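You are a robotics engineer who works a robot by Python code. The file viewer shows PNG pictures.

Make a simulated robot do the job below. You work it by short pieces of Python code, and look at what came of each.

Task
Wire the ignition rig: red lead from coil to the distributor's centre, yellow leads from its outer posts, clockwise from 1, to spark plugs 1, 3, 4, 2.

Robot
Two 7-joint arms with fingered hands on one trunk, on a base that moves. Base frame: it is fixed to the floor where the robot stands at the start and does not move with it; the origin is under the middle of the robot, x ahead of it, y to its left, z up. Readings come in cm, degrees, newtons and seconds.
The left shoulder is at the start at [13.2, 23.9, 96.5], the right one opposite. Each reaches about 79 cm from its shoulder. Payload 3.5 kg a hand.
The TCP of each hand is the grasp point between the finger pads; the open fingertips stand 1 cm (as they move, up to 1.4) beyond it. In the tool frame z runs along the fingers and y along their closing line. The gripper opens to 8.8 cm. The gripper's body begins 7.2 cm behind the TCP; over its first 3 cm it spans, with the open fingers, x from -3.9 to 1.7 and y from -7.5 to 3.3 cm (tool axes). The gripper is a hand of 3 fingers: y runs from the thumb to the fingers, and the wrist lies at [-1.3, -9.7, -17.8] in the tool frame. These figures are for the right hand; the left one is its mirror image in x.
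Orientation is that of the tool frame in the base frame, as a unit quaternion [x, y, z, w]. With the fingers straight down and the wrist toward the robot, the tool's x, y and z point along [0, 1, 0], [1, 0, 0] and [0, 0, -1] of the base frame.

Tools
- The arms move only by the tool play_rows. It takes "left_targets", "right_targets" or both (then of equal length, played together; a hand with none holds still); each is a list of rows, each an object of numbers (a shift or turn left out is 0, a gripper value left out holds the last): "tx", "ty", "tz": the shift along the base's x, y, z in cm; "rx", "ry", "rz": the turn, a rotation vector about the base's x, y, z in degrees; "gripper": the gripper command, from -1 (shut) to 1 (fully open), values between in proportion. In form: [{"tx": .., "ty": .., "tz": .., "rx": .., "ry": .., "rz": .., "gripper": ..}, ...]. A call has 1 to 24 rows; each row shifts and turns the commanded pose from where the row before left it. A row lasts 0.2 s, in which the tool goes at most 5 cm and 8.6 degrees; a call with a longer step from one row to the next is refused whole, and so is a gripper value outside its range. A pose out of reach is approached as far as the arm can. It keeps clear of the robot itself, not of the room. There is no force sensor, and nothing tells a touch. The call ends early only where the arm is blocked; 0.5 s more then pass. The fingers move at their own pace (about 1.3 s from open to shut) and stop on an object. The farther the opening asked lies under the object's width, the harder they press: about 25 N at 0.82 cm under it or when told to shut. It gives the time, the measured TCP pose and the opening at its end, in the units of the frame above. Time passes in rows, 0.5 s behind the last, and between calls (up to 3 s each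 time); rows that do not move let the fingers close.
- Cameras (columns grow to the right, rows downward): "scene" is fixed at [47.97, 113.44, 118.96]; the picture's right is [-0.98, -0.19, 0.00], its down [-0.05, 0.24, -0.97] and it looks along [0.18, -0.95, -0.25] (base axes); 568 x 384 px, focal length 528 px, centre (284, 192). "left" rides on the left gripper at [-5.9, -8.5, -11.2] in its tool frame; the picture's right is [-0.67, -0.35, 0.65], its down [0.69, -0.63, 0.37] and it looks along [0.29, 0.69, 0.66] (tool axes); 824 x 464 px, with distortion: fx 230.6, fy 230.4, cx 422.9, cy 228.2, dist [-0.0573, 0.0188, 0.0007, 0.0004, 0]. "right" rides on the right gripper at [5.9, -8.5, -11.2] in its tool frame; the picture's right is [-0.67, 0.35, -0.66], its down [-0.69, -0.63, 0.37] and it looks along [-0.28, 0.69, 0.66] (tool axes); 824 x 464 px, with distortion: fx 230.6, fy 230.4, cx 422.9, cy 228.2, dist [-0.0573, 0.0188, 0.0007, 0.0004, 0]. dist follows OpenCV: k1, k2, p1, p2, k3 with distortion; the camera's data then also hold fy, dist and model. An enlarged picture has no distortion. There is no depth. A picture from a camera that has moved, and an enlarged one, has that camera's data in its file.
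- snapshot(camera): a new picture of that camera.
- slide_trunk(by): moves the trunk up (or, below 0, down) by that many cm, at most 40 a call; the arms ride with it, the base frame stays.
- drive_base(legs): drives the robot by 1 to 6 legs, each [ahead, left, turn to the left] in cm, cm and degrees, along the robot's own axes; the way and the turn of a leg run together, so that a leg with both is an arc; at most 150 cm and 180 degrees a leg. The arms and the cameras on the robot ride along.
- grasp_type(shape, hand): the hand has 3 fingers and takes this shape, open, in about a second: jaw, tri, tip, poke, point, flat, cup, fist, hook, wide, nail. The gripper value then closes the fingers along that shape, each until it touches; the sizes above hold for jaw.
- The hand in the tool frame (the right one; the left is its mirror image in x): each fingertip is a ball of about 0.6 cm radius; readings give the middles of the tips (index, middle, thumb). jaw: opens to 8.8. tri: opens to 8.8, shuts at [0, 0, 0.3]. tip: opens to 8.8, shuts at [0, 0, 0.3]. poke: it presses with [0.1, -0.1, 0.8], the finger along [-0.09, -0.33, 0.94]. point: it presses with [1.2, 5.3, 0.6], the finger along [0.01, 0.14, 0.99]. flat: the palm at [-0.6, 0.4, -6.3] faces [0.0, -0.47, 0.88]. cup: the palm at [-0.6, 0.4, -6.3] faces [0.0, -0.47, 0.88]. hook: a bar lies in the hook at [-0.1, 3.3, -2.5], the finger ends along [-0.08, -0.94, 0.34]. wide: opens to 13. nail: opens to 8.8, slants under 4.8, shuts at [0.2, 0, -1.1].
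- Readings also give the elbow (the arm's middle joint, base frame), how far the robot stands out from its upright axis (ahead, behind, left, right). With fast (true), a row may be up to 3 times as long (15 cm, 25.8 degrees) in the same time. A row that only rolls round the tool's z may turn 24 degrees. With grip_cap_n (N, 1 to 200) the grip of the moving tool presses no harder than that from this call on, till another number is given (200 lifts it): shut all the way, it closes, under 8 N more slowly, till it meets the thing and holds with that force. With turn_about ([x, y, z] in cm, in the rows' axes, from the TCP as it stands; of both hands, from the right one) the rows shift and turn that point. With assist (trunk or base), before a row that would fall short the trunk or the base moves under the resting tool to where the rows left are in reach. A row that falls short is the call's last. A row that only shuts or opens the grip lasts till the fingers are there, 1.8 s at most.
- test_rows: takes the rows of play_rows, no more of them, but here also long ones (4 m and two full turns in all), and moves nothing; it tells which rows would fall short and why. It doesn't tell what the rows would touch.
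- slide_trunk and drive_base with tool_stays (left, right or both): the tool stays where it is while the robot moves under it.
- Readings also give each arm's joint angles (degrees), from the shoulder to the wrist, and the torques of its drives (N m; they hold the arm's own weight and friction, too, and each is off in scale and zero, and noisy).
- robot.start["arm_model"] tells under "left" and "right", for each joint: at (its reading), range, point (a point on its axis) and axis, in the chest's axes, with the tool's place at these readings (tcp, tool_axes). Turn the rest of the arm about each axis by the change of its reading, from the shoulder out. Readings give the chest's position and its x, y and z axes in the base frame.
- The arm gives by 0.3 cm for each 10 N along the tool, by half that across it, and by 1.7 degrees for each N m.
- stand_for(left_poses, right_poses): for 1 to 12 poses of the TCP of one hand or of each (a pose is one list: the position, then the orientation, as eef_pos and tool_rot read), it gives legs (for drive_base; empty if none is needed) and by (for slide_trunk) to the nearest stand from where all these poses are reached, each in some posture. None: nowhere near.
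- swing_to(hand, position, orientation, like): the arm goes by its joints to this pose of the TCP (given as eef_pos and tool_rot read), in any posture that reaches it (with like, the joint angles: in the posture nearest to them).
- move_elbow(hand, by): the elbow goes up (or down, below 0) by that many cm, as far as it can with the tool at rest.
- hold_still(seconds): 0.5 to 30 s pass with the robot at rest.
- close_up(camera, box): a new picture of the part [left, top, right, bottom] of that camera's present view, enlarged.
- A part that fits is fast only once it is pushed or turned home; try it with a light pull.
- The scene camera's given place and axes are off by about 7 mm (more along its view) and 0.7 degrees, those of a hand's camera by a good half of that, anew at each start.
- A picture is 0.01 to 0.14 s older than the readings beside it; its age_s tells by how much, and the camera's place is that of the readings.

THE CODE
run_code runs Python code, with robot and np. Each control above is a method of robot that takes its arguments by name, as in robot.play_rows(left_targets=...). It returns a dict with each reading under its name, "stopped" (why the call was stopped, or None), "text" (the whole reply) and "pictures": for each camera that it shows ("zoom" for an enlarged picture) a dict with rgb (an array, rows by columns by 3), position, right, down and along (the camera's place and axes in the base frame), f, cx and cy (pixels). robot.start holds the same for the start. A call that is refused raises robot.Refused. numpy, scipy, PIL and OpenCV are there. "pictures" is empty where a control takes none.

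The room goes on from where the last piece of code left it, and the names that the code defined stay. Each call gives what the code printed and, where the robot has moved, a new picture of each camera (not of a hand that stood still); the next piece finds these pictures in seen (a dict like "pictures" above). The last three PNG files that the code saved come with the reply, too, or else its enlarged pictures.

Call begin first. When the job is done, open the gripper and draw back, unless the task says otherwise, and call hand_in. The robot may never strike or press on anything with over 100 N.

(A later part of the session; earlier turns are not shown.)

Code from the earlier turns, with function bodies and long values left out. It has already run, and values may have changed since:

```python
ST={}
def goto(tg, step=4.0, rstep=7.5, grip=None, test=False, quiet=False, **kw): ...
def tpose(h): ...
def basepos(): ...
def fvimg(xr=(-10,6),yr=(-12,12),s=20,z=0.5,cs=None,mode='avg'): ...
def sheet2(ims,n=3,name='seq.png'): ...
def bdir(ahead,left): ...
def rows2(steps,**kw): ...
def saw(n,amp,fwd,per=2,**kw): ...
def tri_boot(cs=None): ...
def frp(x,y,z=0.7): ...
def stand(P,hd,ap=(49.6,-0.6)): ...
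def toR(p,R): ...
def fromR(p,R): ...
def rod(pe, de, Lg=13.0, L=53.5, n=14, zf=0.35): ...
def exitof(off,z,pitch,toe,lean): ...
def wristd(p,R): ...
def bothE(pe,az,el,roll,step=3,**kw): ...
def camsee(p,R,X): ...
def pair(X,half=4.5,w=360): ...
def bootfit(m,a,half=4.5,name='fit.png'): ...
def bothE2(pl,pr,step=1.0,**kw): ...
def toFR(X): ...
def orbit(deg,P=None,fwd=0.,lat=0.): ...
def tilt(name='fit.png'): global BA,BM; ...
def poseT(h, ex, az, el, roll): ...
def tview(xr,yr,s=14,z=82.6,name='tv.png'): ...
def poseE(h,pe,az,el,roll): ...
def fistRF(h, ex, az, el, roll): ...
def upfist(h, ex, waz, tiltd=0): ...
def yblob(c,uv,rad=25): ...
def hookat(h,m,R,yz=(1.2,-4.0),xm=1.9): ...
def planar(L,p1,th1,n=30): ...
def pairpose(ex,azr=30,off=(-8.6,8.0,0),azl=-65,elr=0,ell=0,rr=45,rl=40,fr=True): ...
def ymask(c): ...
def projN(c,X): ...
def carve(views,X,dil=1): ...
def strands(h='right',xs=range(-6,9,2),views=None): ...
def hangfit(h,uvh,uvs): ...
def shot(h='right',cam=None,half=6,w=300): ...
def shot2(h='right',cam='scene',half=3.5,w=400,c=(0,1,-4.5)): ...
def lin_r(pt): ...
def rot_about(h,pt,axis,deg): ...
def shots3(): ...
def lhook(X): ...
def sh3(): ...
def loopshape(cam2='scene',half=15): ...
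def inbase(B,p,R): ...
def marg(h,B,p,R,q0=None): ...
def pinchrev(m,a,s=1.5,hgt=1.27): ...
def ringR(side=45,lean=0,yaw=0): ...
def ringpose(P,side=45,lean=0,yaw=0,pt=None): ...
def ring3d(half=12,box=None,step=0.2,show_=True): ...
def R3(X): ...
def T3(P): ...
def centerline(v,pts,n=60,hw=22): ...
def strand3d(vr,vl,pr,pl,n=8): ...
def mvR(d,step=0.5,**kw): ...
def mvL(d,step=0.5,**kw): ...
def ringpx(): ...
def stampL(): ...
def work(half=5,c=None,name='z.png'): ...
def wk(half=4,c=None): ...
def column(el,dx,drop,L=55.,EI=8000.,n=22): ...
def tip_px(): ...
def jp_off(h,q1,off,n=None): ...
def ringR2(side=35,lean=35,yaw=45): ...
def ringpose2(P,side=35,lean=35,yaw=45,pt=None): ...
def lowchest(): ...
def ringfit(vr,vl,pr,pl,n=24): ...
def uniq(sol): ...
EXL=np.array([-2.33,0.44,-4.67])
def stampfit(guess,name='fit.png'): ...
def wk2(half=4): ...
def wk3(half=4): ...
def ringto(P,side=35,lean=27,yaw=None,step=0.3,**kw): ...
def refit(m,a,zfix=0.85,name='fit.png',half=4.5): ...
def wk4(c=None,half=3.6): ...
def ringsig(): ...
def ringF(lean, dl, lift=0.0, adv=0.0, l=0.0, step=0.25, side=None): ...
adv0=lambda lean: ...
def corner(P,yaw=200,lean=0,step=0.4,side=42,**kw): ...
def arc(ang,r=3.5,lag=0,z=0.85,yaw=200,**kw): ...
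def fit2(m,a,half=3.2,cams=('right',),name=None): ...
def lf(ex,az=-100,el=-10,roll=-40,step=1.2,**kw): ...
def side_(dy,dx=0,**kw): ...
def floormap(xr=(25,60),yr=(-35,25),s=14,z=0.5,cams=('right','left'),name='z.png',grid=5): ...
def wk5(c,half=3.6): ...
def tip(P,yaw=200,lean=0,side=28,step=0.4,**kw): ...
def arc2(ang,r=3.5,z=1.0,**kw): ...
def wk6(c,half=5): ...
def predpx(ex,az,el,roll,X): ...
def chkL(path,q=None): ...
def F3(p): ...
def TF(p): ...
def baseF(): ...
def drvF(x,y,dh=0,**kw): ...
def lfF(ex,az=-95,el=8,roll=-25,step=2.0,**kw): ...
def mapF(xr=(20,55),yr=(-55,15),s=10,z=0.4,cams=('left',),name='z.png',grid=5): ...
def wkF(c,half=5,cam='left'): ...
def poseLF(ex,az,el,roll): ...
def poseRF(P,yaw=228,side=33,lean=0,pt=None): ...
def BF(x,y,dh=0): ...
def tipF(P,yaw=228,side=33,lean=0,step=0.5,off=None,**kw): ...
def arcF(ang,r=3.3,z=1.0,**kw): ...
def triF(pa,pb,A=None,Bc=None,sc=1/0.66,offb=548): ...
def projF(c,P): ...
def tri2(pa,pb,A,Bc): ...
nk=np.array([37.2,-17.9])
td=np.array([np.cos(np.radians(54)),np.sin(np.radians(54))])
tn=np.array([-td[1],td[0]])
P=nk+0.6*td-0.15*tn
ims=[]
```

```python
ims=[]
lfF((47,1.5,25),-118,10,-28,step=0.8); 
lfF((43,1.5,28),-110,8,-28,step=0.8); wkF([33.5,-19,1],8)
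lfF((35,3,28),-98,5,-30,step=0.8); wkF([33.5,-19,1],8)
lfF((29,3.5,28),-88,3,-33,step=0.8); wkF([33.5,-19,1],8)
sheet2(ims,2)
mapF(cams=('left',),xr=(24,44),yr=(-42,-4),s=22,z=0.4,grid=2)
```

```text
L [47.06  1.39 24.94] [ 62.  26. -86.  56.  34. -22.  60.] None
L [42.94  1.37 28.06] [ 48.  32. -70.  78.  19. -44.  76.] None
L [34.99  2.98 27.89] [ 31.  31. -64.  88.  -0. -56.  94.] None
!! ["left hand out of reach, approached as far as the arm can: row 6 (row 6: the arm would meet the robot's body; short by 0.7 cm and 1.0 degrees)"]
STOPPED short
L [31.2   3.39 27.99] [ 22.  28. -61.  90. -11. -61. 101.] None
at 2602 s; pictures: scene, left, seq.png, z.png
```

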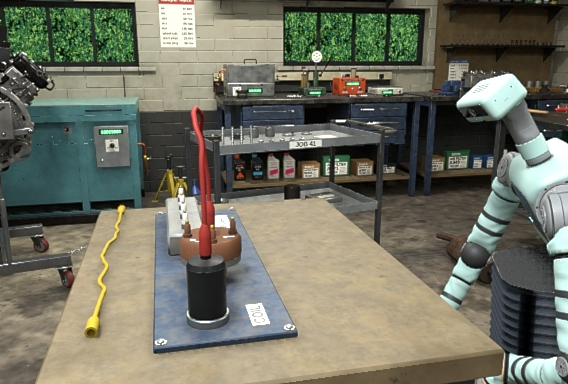

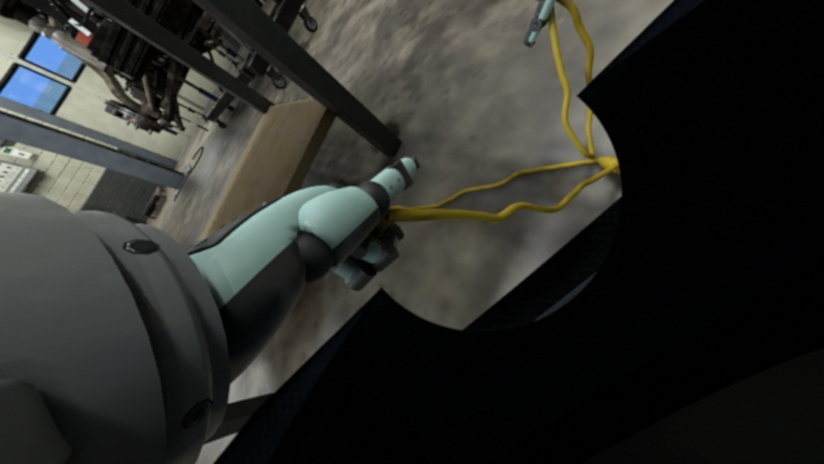

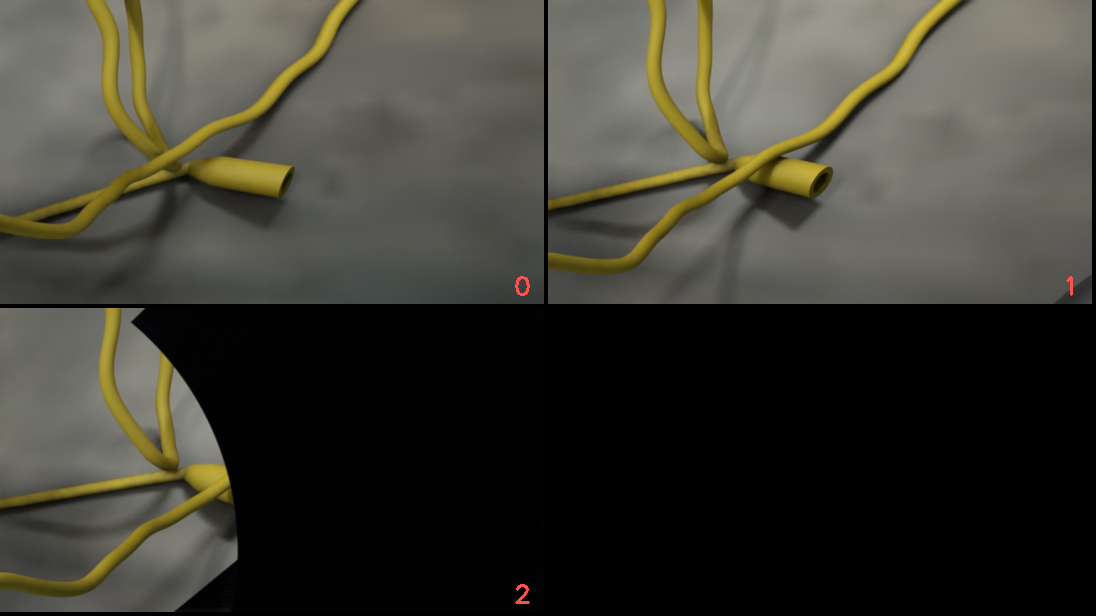

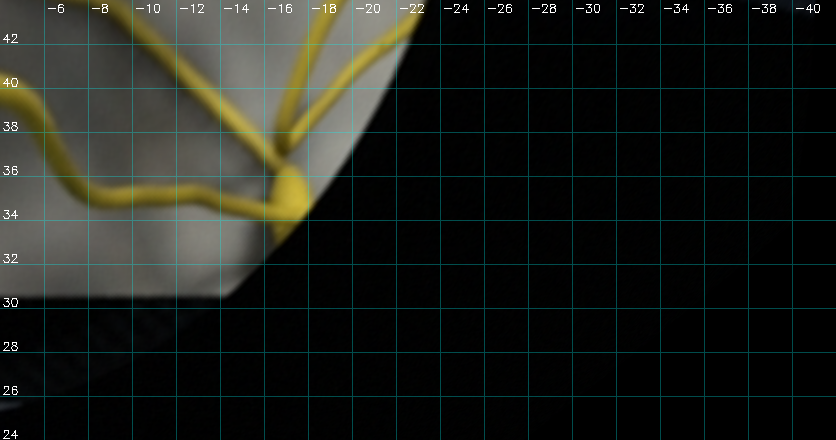

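```python
for ex,az,el,roll in [((30,7,28),-88,3,-55),((28,10,27),-85,3,-65),((27,12,25),-82,3,-70),((26,15,23),-80,3,-70)]:
    p,R=poseLF(ex,az,el,roll); print(ex,roll,marg('left',basepos(),p,R,q0=ST['left_joint angles']))
    goto({'left':(p,R)},step=4,test=True)
```

```text
(30, 7, 28) -55 ([2, 13, -37, 78, -79, -39, 123], np.float64(0.0), 36)
left hand would fall short: row 1, 2, 3, 4 (row 1: the arm would meet the robot's body; short by 1.0 cm and 6.0 degrees; no clear posture reaches the last pose from here; it does with the base -10.0 cm ahead and 0.0 to the left; it does with the tool turned by [0.0, 30.0, -2.0] degrees about the base axes; with assist the robot looks for a place from which the rows are in reach)
left fingertips at the last pose, as now bent (base frame): [[19.4, -13.7, 28.3], [19.4, -12.3, 28.8], [24.3, -17.3, 27.9]]
(28, 10, 27) -65 ([7, 18, -48, 67, -85, -61, 154], np.float64(0.0), 18)
left hand would fall short: row 1, 2, 3, 4, 5 (row 1: the arm would meet the robot's body; short by 1.4 cm and 7.0 degrees; no clear posture reaches the last pose from here; it does with the base -10.0 cm ahead and 0.0 to the left; it does with the tool turned by [-2.0, 30.0, -2.0] degrees about the base axes; with assist the robot looks for a place from which the rows are in reach)
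left fingertips at the last pose, as now bent (base frame): [[17.3, -10.7, 27.1], [17.2, -9.3, 27.6], [22.5, -14.0, 27.5]]
(27, 12, 25) -70 ([11, 15, -51, 51, -86, -73, 171], np.float64(0.1), 1)
left hand would fall short: row 1, 2, 3, 4, 5, 6 (row 1: the arm would meet the robot's body; short by 1.6 cm and 7.0 degrees; no clear posture reaches the last pose from here; it does with the base -7.1 cm ahead and -7.1 to the left; it does with the tool turned by [-3.0, 30.0, -2.0] degrees about the base axes; with assist the robot looks for a place from which the rows are in reach)
left fingertips at the last pose, as now bent (base frame): [[16.3, -8.7, 25.1], [16.0, -7.3, 25.6], [21.5, -11.7, 25.9]]
(26, 15, 23) -70 ([14, 13, -50, 39, -87, -76, 171], np.float64(3.9), 1)
left hand would fall short: row 1, 2, 3, 4, 5, 6 (row 1: the arm would meet the robot's body; short by 2.2 cm and 7.0 degrees; no clear posture reaches the last pose from here; it does with the tool turned by [-2.0, 15.0, -1.0] degrees about the base axes; with assist the robot looks for a place from which the rows are in reach)
left fingertips at the last pose, as now bent (base frame): [[15.3, -5.7, 23.1], [15.1, -4.3, 23.5], [20.7, -8.5, 23.9]]
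at 2606 s; pictures: scene
```

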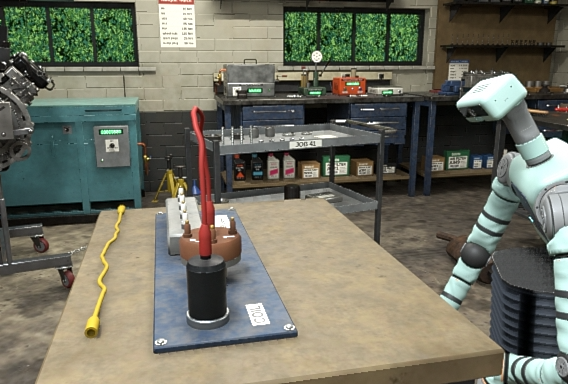

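```python
ims=[]
lfF((34,4.5,28.5),-92,3,-33,step=0.8)
print(tipF([P[0],P[1],1.8],step=0.3)); print(tipF([P[0]+2,P[1],8],step=1.0))
drvF(-8,-3); p,R=tpose('left'); print('L',F3(p+R@EXL)); wkF([33.5,-19,1],8)
lfF((26,8,27),-88,3,-33,step=0.8); wkF([33.5,-19,1],8)
sheet2(ims,2)
mapF(cams=('left',),xr=(22,44),yr=(-42,-4),s=22,z=0.4,grid=2)
```

```text
L [33.86  4.57 28.62] [ 24.  30. -60.  91.  -8. -62. 100.] None
(array([ 37.49, -17.54,   2.  ]), array([ 45.,  23., -61.,  45., -29., -25.,  47.]), None)
(array([ 39.67, -17.35,   7.87]), array([ 46.,  35., -65.,  68.,  -6., -38.,  39.]), None)
base [-26.  -15.3 -25.7] None
baseF (array([-7.99, -3.18]), -0.2)
L [25.76  5.53 28.51]
L [26.02  8.05 27.11] [ 23.  30. -58.  87. -11. -58. 103.] None
at 2618 s; pictures: scene, right, left, seq.png, z.png
```

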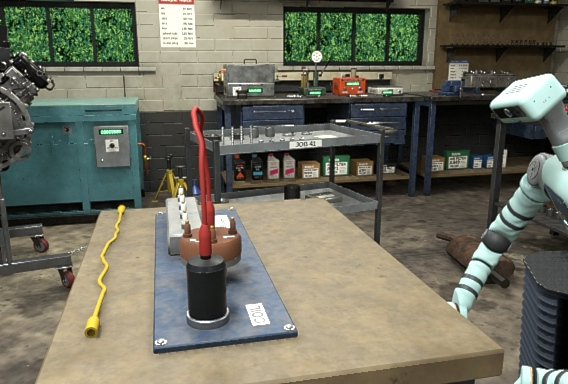

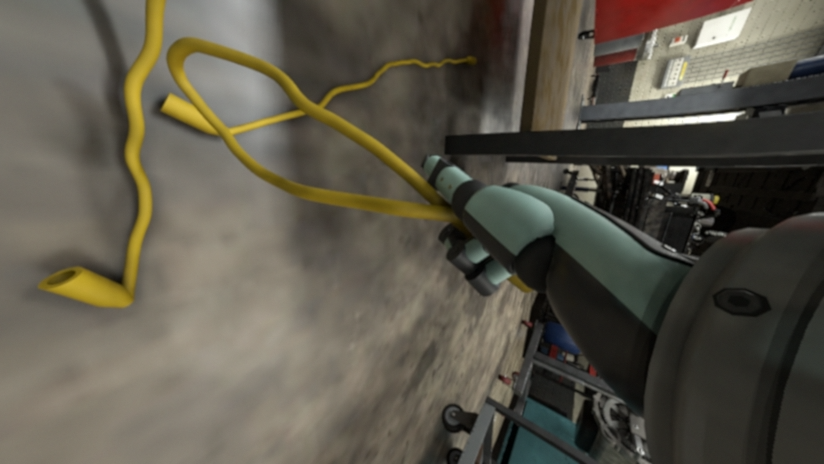

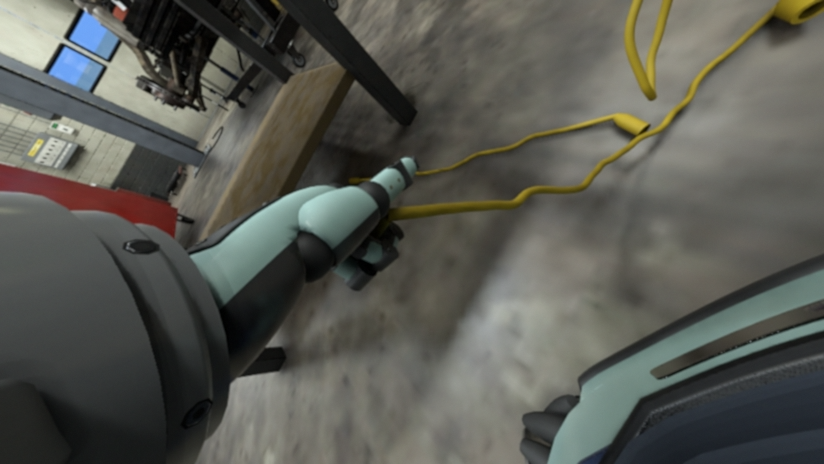

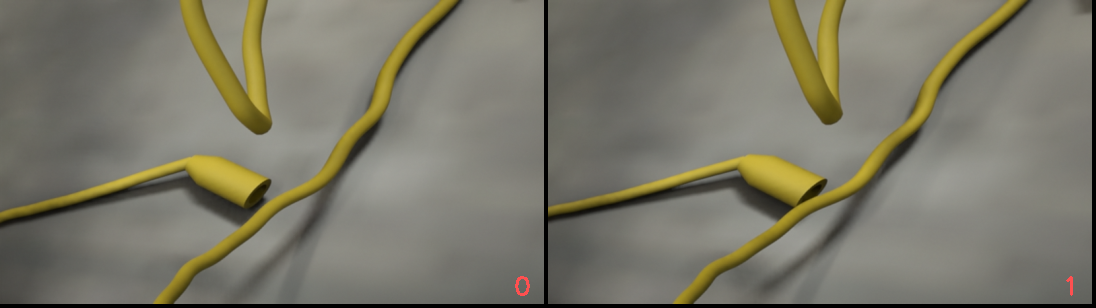

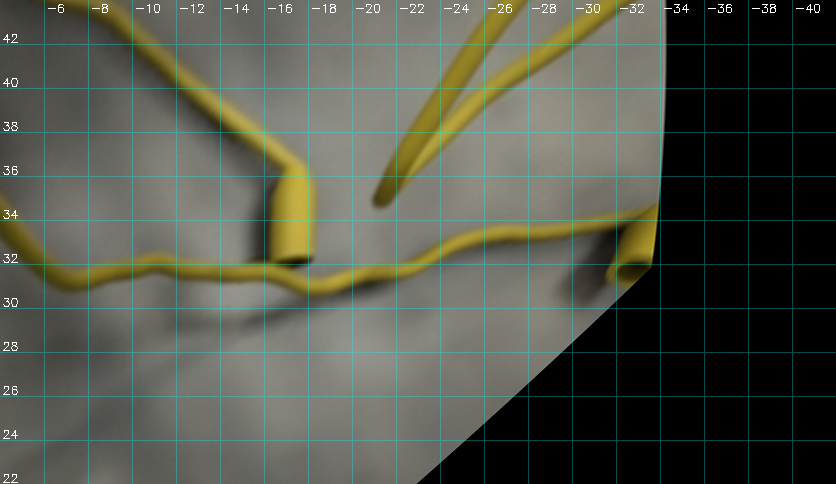

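```python
ims=[]
lfF((26,11,24),-85,3,-35,step=0.8)
lfF((26,15,22),-85,3,-35,step=0.8); wkF([32.5,-19,1],8)
lfF((26,10.5,21),-85,3,-35,step=0.8); wkF([32.5,-19,1],8)
drvF(-1,-3); p,R=tpose('left'); print('L',F3(p+R@EXL)); wkF([32.5,-19,1],8)
sheet2(ims,2)
mapF(cams=('left',),xr=(22,44),yr=(-42,-4),s=22,z=0.4,grid=2)
```

```text
L [25.98 10.9  24.01] [ 23.  29. -57.  78. -20. -51. 110.] None
L [25.96 15.09 21.89] [ 23.  31. -56.  72. -26. -42. 114.] None
L [26.09 10.41 21.09] [ 25.  24. -57.  67. -26. -45. 114.] None
base [-20.3 -18.4 -25.6] None
baseF (array([-1.46, -3.45]), -0.1)
L [32.89 10.8  21.11]
at 2631 s; pictures: scene, right, left, seq.png, z.png
```

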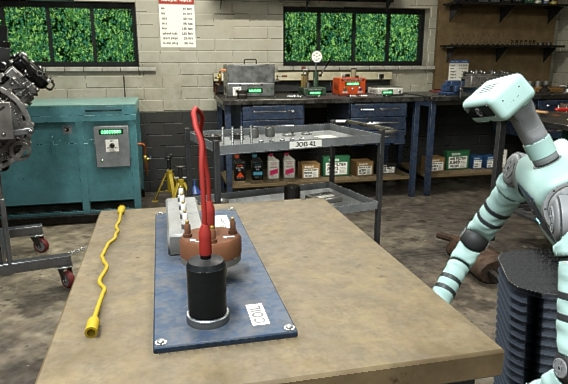

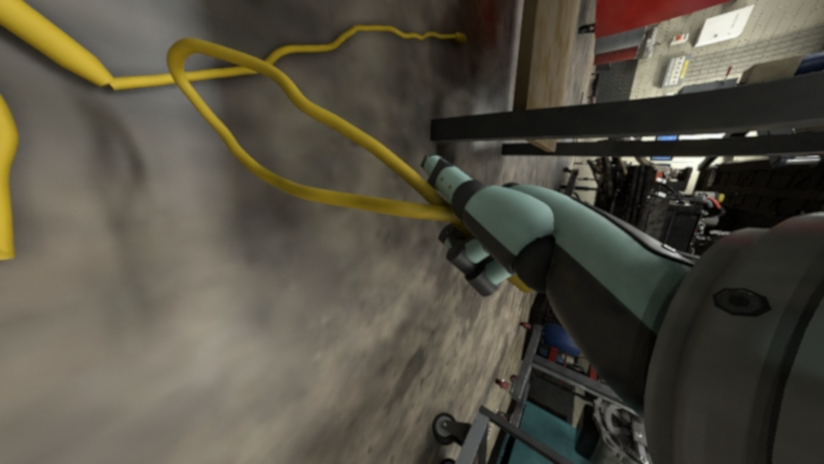

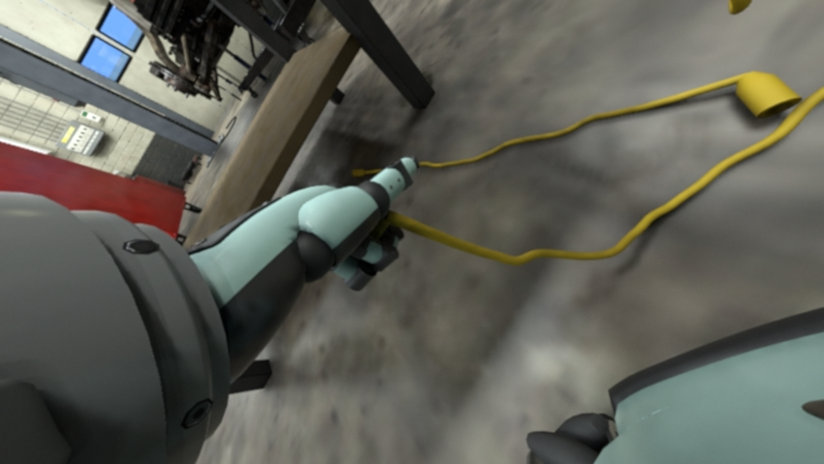

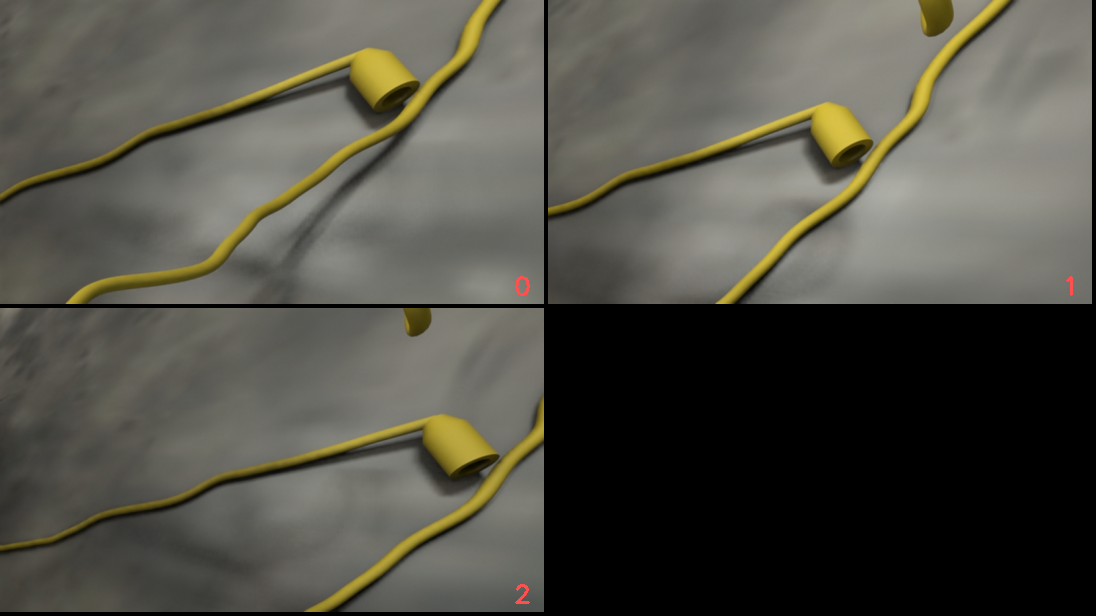

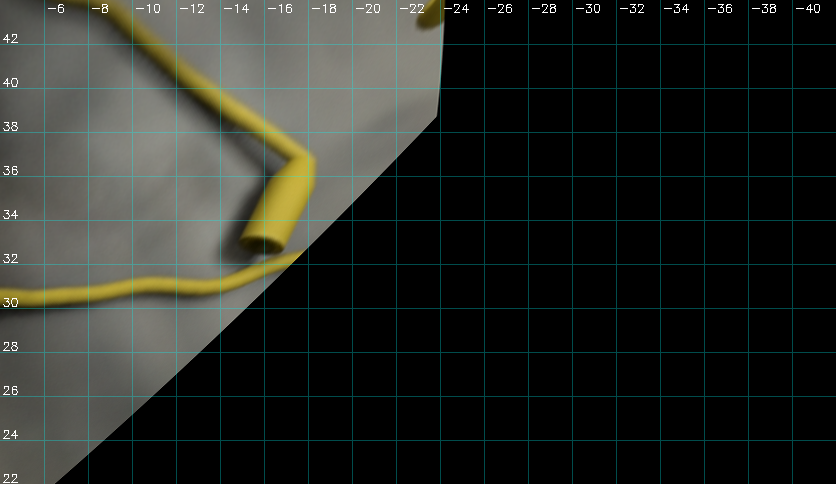

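```python
ims=[]
lfF((34,9,21.5),-105,8,-35,step=0.8)
nk=np.array([36.7,-17.5]); td=np.array([np.cos(np.radians(50)),np.sin(np.radians(50))]); tn=np.array([-td[1],td[0]])
P=nk+0.6*td-0.3*tn
print(tipF([P[0],P[1],2.6],step=0.8)); robot.hold_still(seconds=0.6)
wkF([35,-17,1],4); wkF([36.5,-17,1],4,'right')
sheet2(ims,2)
mapF(cams=('left',),xr=(26,44),yr=(-34,-6),s=28,z=0.6,grid=2)
```

```text
L [33.86  8.91 21.45] [ 33.  30. -67.  66. -27. -28. 104.] None
(array([ 37.15, -17.2 ,   2.74]), array([ 46.,  25., -61.,  47., -26., -25.,  46.]), None)
at 2635 s; pictures: scene, right, left, seq.png, z.png
```

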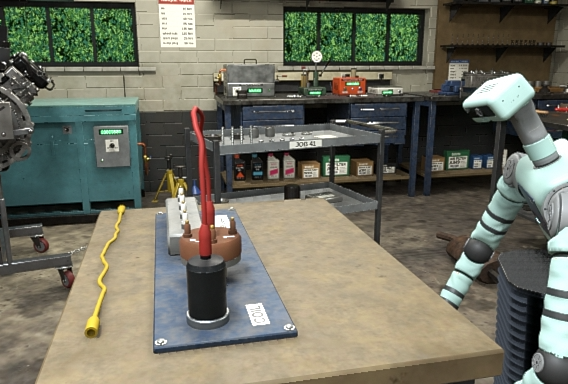

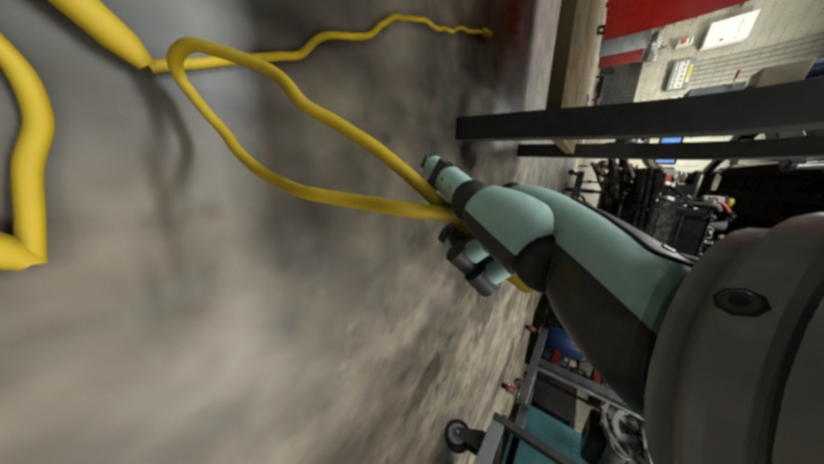

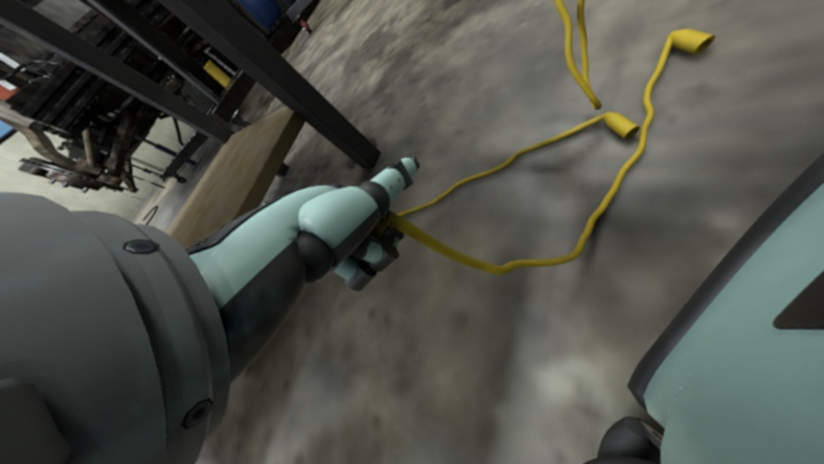

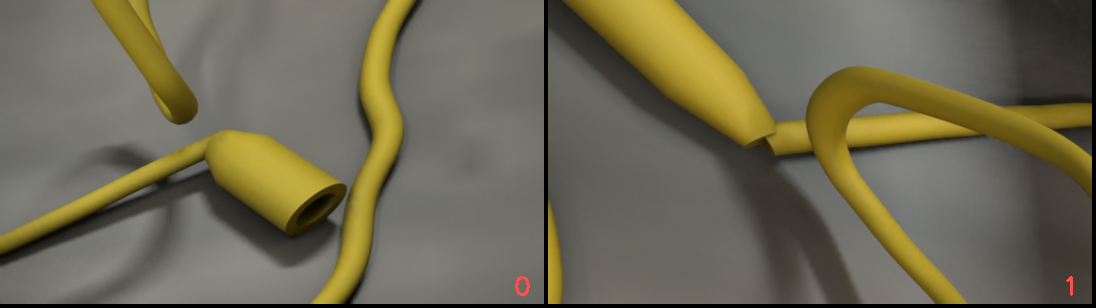

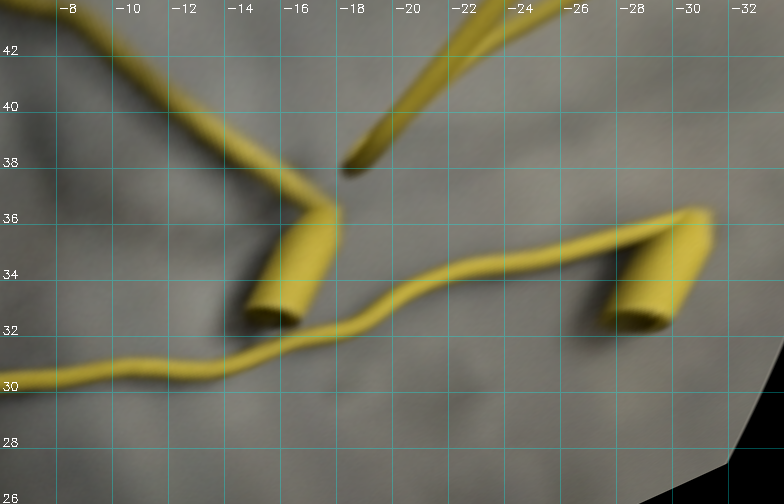

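```python
ims=[]
nk=np.array([36.45,-17.45])
P=nk+0.1*td-0.45*tn
print(tipF([P[0],P[1],2.1],step=0.3)); wkF([35,-17,1],4); wkF([36.5,-17,1],4,'right')
for z in (1.1,0.5):
    print(tipF([P[0],P[1],z],step=0.2)); wkF([35,-17,1],4); wkF([36.5,-17,1],4,'right')
sheet2(ims,2)
```

```text
(array([ 37.02, -17.67,   2.08]), array([ 45.,  24., -60.,  44., -31., -23.,  48.]), None)
(array([ 36.7 , -17.54,   1.07]), array([ 45.,  20., -58.,  38., -40., -19.,  53.]), None)
(array([ 36.8 , -17.78,   0.59]), array([ 46.,  18., -56.,  33., -47., -17.,  57.]), None)
at 2640 s; pictures: scene, right, seq.png
```

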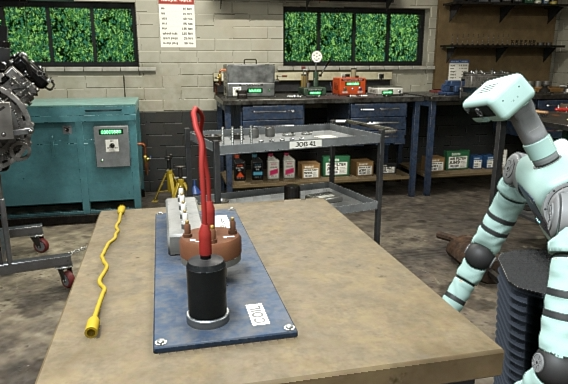

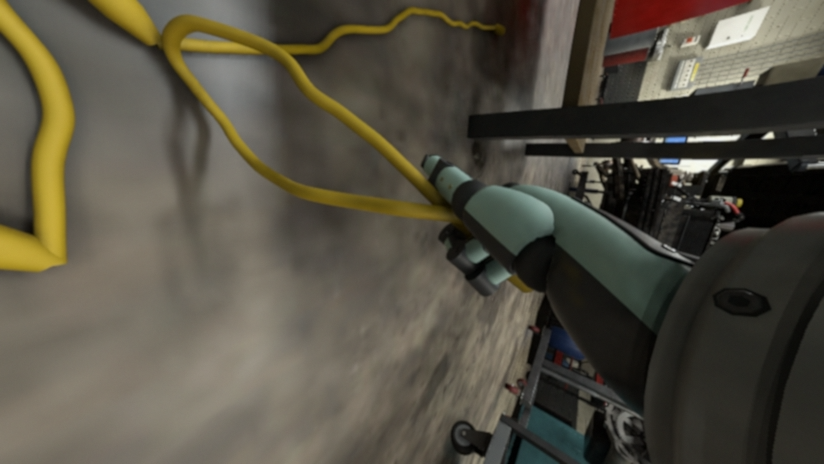

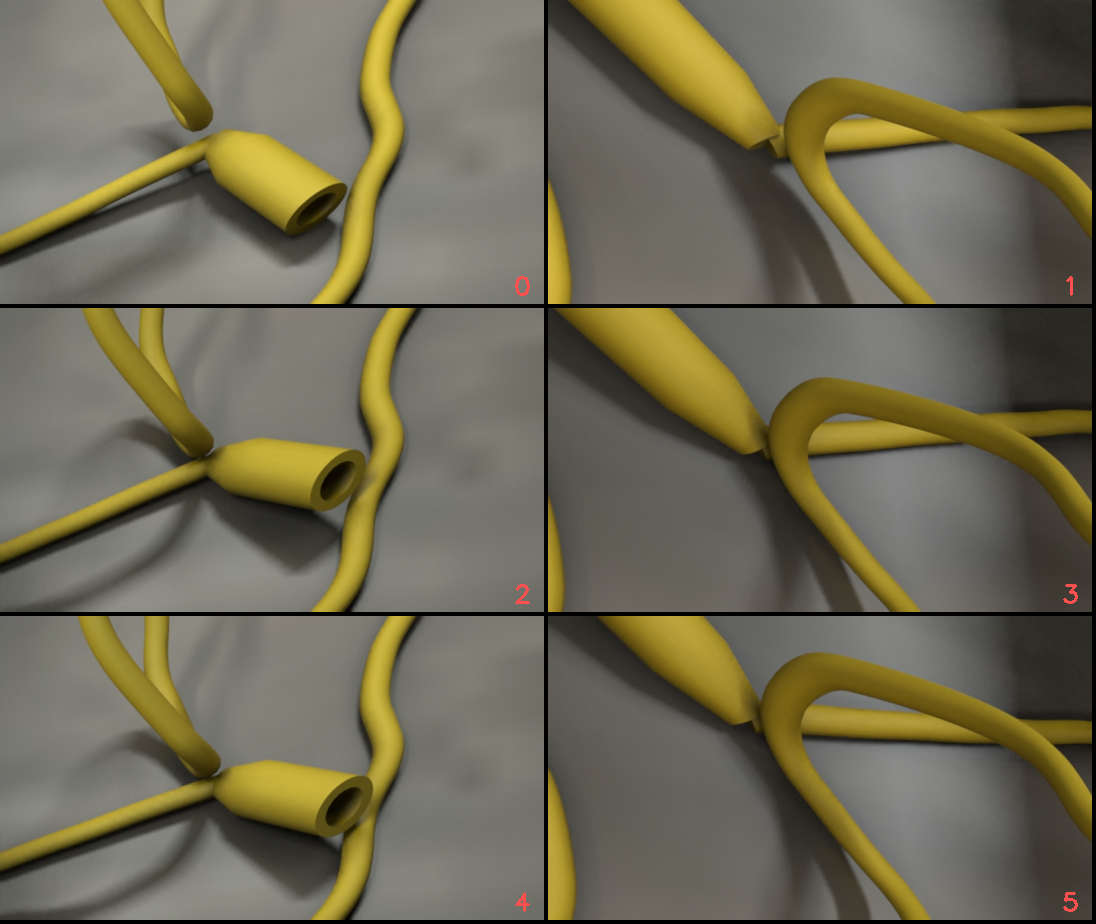

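```python
ims=[]
lfF((37,10,20),-105,6,-35,step=0.8); wkF([33.5,-17,1],4)
lfF((39,12,20),-107,6,-35,step=0.6); wkF([33.5,-17,1],4)
lfF((40,13.5,20),-108,6,-35,step=0.5); wkF([33.5,-17,1],4)
sheet2(ims,2)
mapF(cams=('left',),xr=(26,44),yr=(-34,-6),s=28,z=0.4,grid=2)
```

```text
L [37.04 10.08 20.08] [ 36.  27. -66.  57. -28. -24. 103.] None
L [38.9  11.81 19.79] [ 40.  28. -68.  53. -29. -19. 104.] None
L [40.12 13.49 20.09] [ 41.  30. -69.  53. -29. -16. 103.] None
at 2649 s; pictures: scene, left, seq.png, z.png
```

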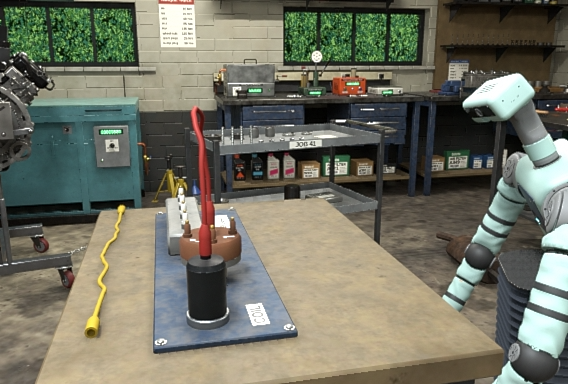

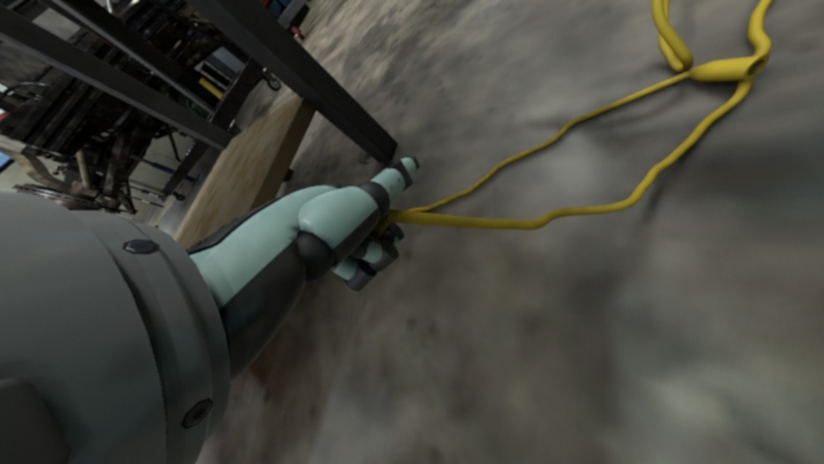

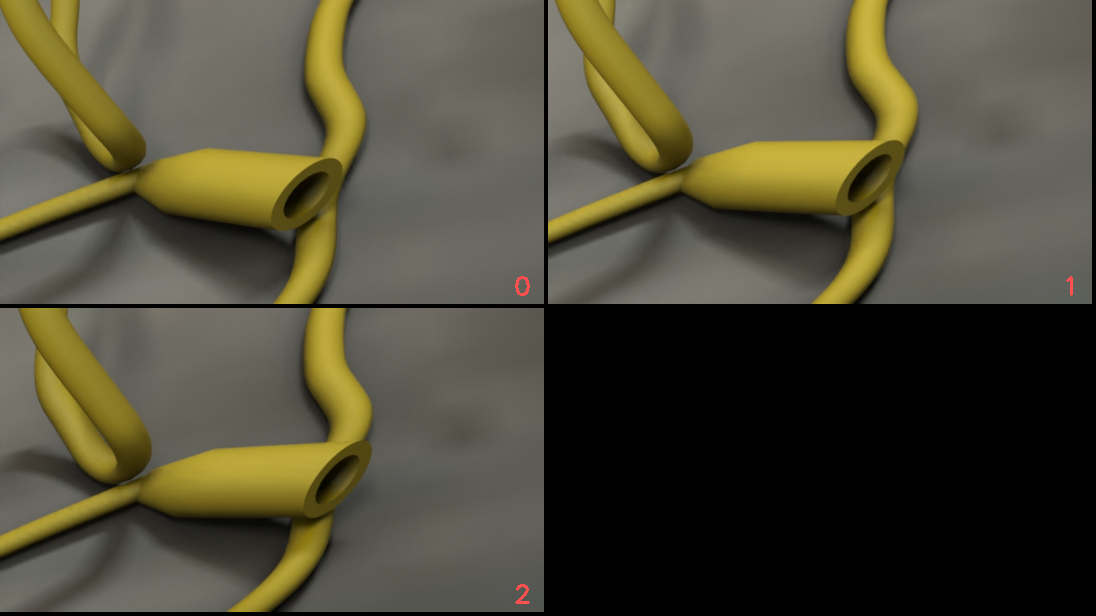

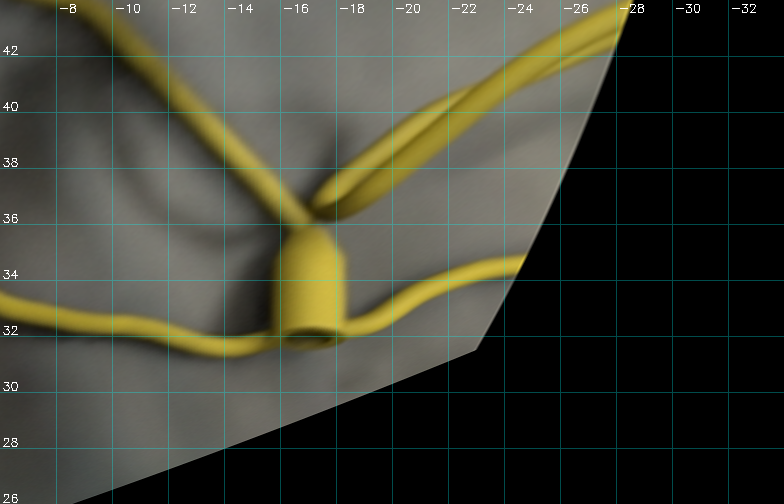

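```python
ims=[]
lfF((41,14.6,20),-111,9,-35,step=0.4); wkF([33.5,-16.5,1],4)
lfF((41.7,15.6,20),-113,11,-35,step=0.4); wkF([33.5,-16.5,1],4)
sheet2(ims,2)
mapF(cams=('left',),xr=(26,44),yr=(-34,-6),s=28,z=0.4,grid=2)
```

```text
L [41.04 14.76 19.84] [ 42.  30. -65.  47. -36.  -5. 102.] None
L [41.71 15.45 20.01] [ 41.  28. -58.  43. -42.   5.  96.] None
at 2655 s; pictures: scene, left, seq.png, z.png
```

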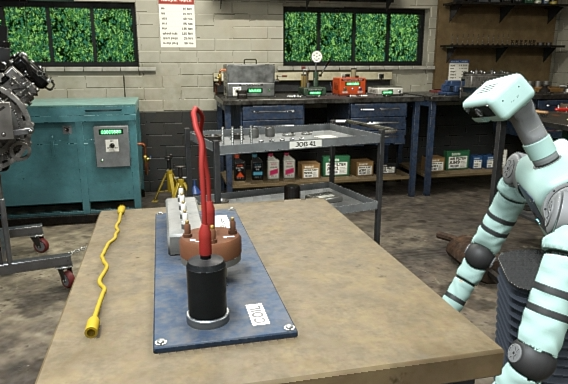

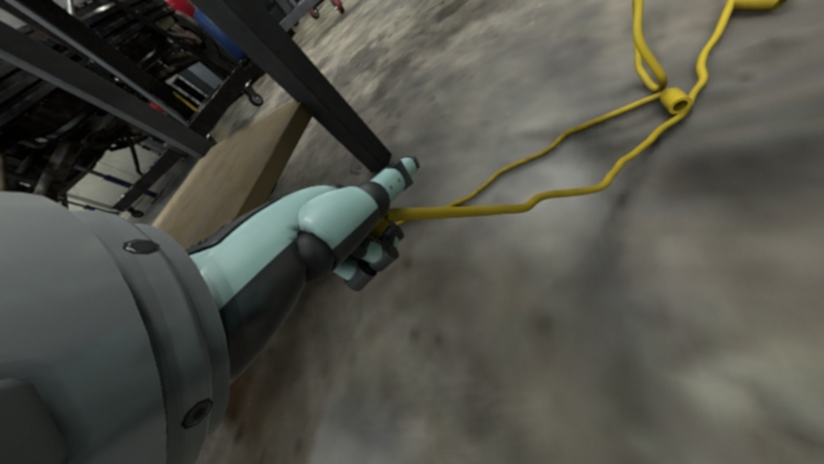

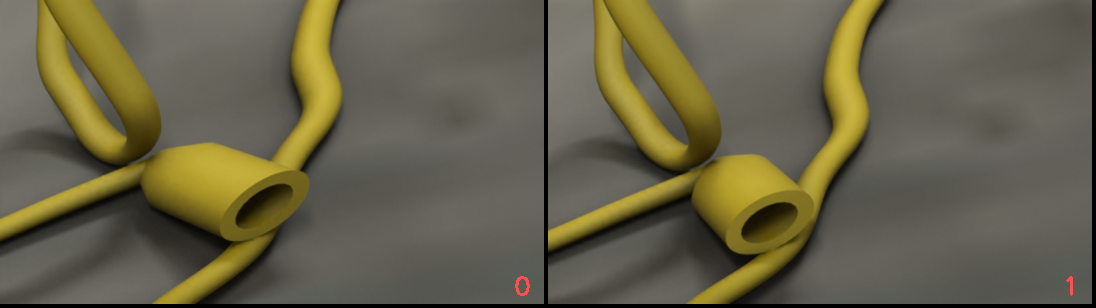

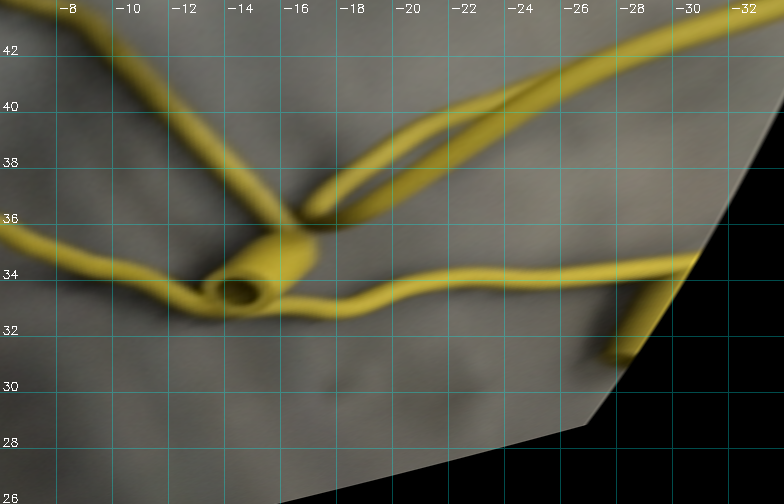

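```python
ims=[]
lfF((42,12.5,20),-113,11,-35,step=0.5); wkF([34,-14.5,1],4)
lfF((43,9,20),-114,11,-35,step=0.6); wkF([34,-14.5,1],4)
sheet2(ims,2)
mapF(cams=('left',),xr=(26,44),yr=(-34,-4),s=28,z=0.4,grid=2)
```

```text
L [42.05 12.63 20.06] [ 44.  27. -65.  44. -38.  -1. 101.] None
L [42.88  9.   20.02] [ 48.  23. -70.  40. -35.  -2. 102.] None
at 2658 s; pictures: scene, left, seq.png, z.png
```

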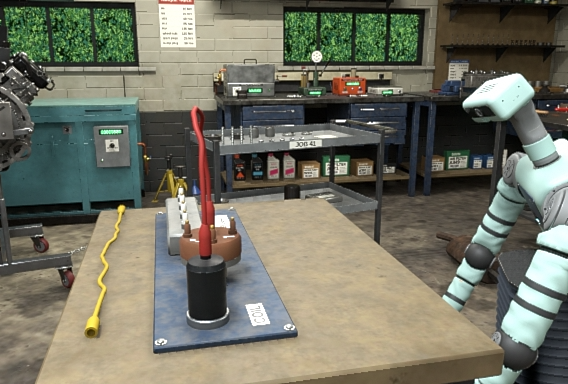

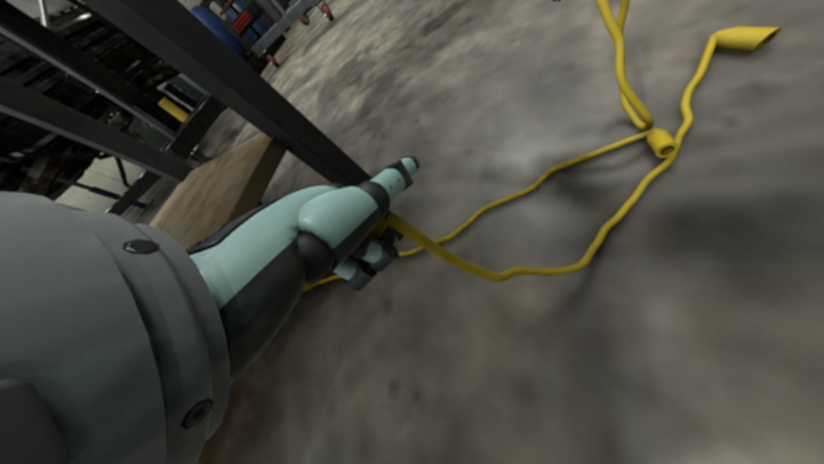

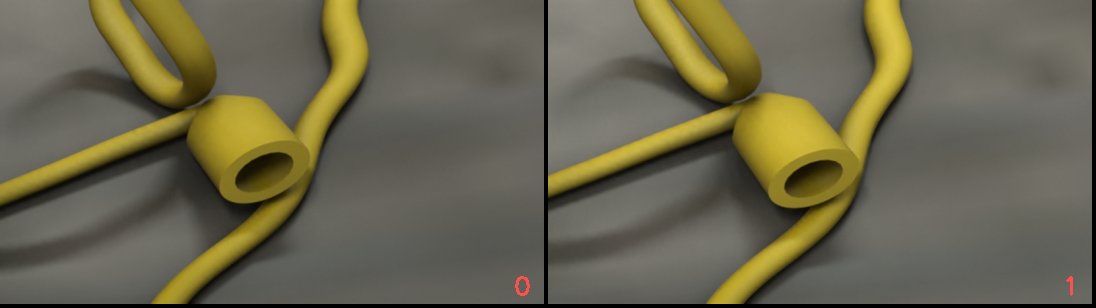

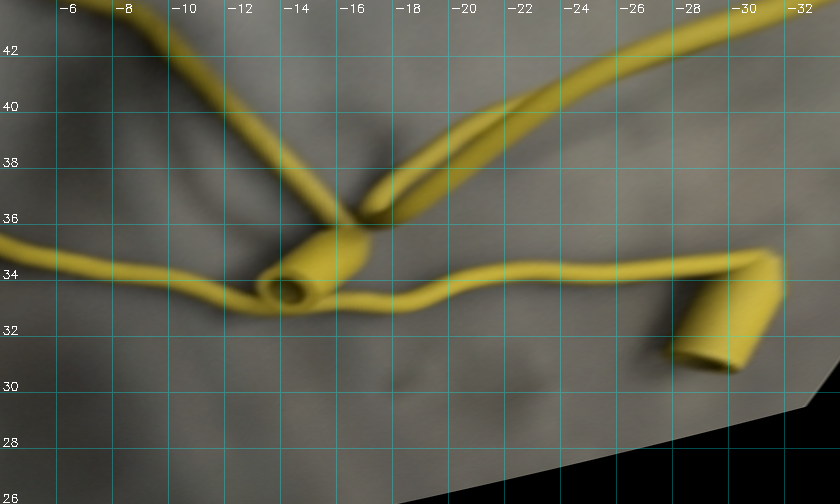

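```python
ims=[]
d=np.array([np.cos(np.radians(140)),np.sin(np.radians(140))])
for k in (0.5,1.0):
    Q=P+k*d; print(tipF([Q[0],Q[1],0.5],step=0.15)); wkF([34,-14.5,1],4)
sheet2(ims,2)
mapF(cams=('left',),xr=(28,42),yr=(-22,-6),s=40,z=0.4,grid=2)
```

```text
(array([ 36.6 , -17.39,   0.49]), array([ 45.,  18., -55.,  34., -49., -17.,  59.]), None)
(array([ 36.01, -16.89,   0.41]), array([ 45.,  18., -55.,  34., -48., -18.,  57.]), None)
at 2661 s; pictures: scene, right, seq.png, z.png
```

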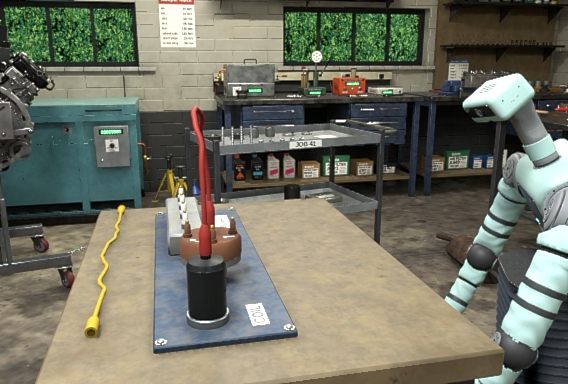

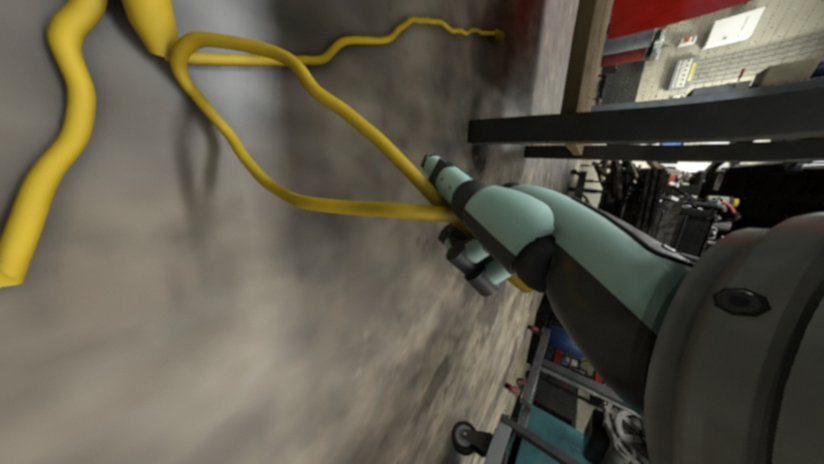

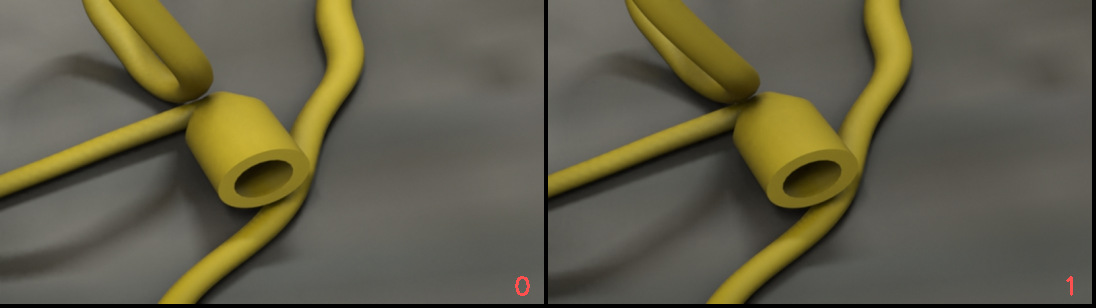

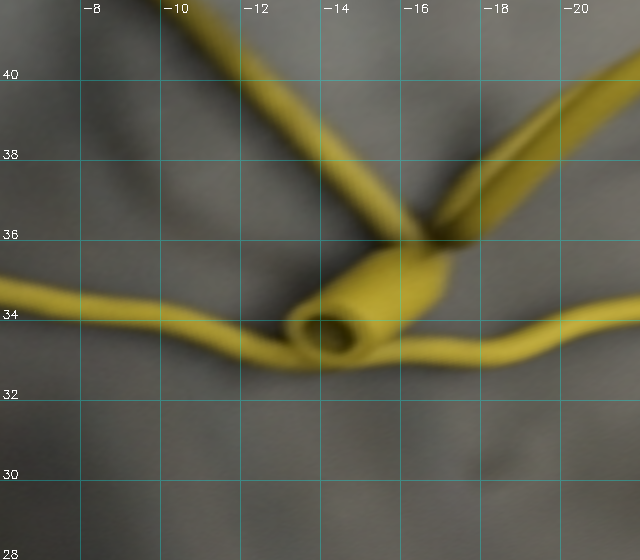

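```python
ims=[]
for k in (1.6,2.2):
    Q=P+k*d; print(tipF([Q[0],Q[1],0.5],step=0.15)); wkF([34,-14.5,1],4)
sheet2(ims,2)
mapF(cams=('left',),xr=(28,42),yr=(-22,-6),s=40,z=0.4,grid=2)
```

```text
(array([ 35.75, -16.7 ,   0.39]), array([ 44.,  18., -55.,  35., -46., -19.,  56.]), None)
(array([ 35.23, -16.2 ,   0.74]), array([ 43.,  19., -56.,  39., -41., -22.,  53.]), None)
at 2663 s; pictures: scene, right, seq.png, z.png
```

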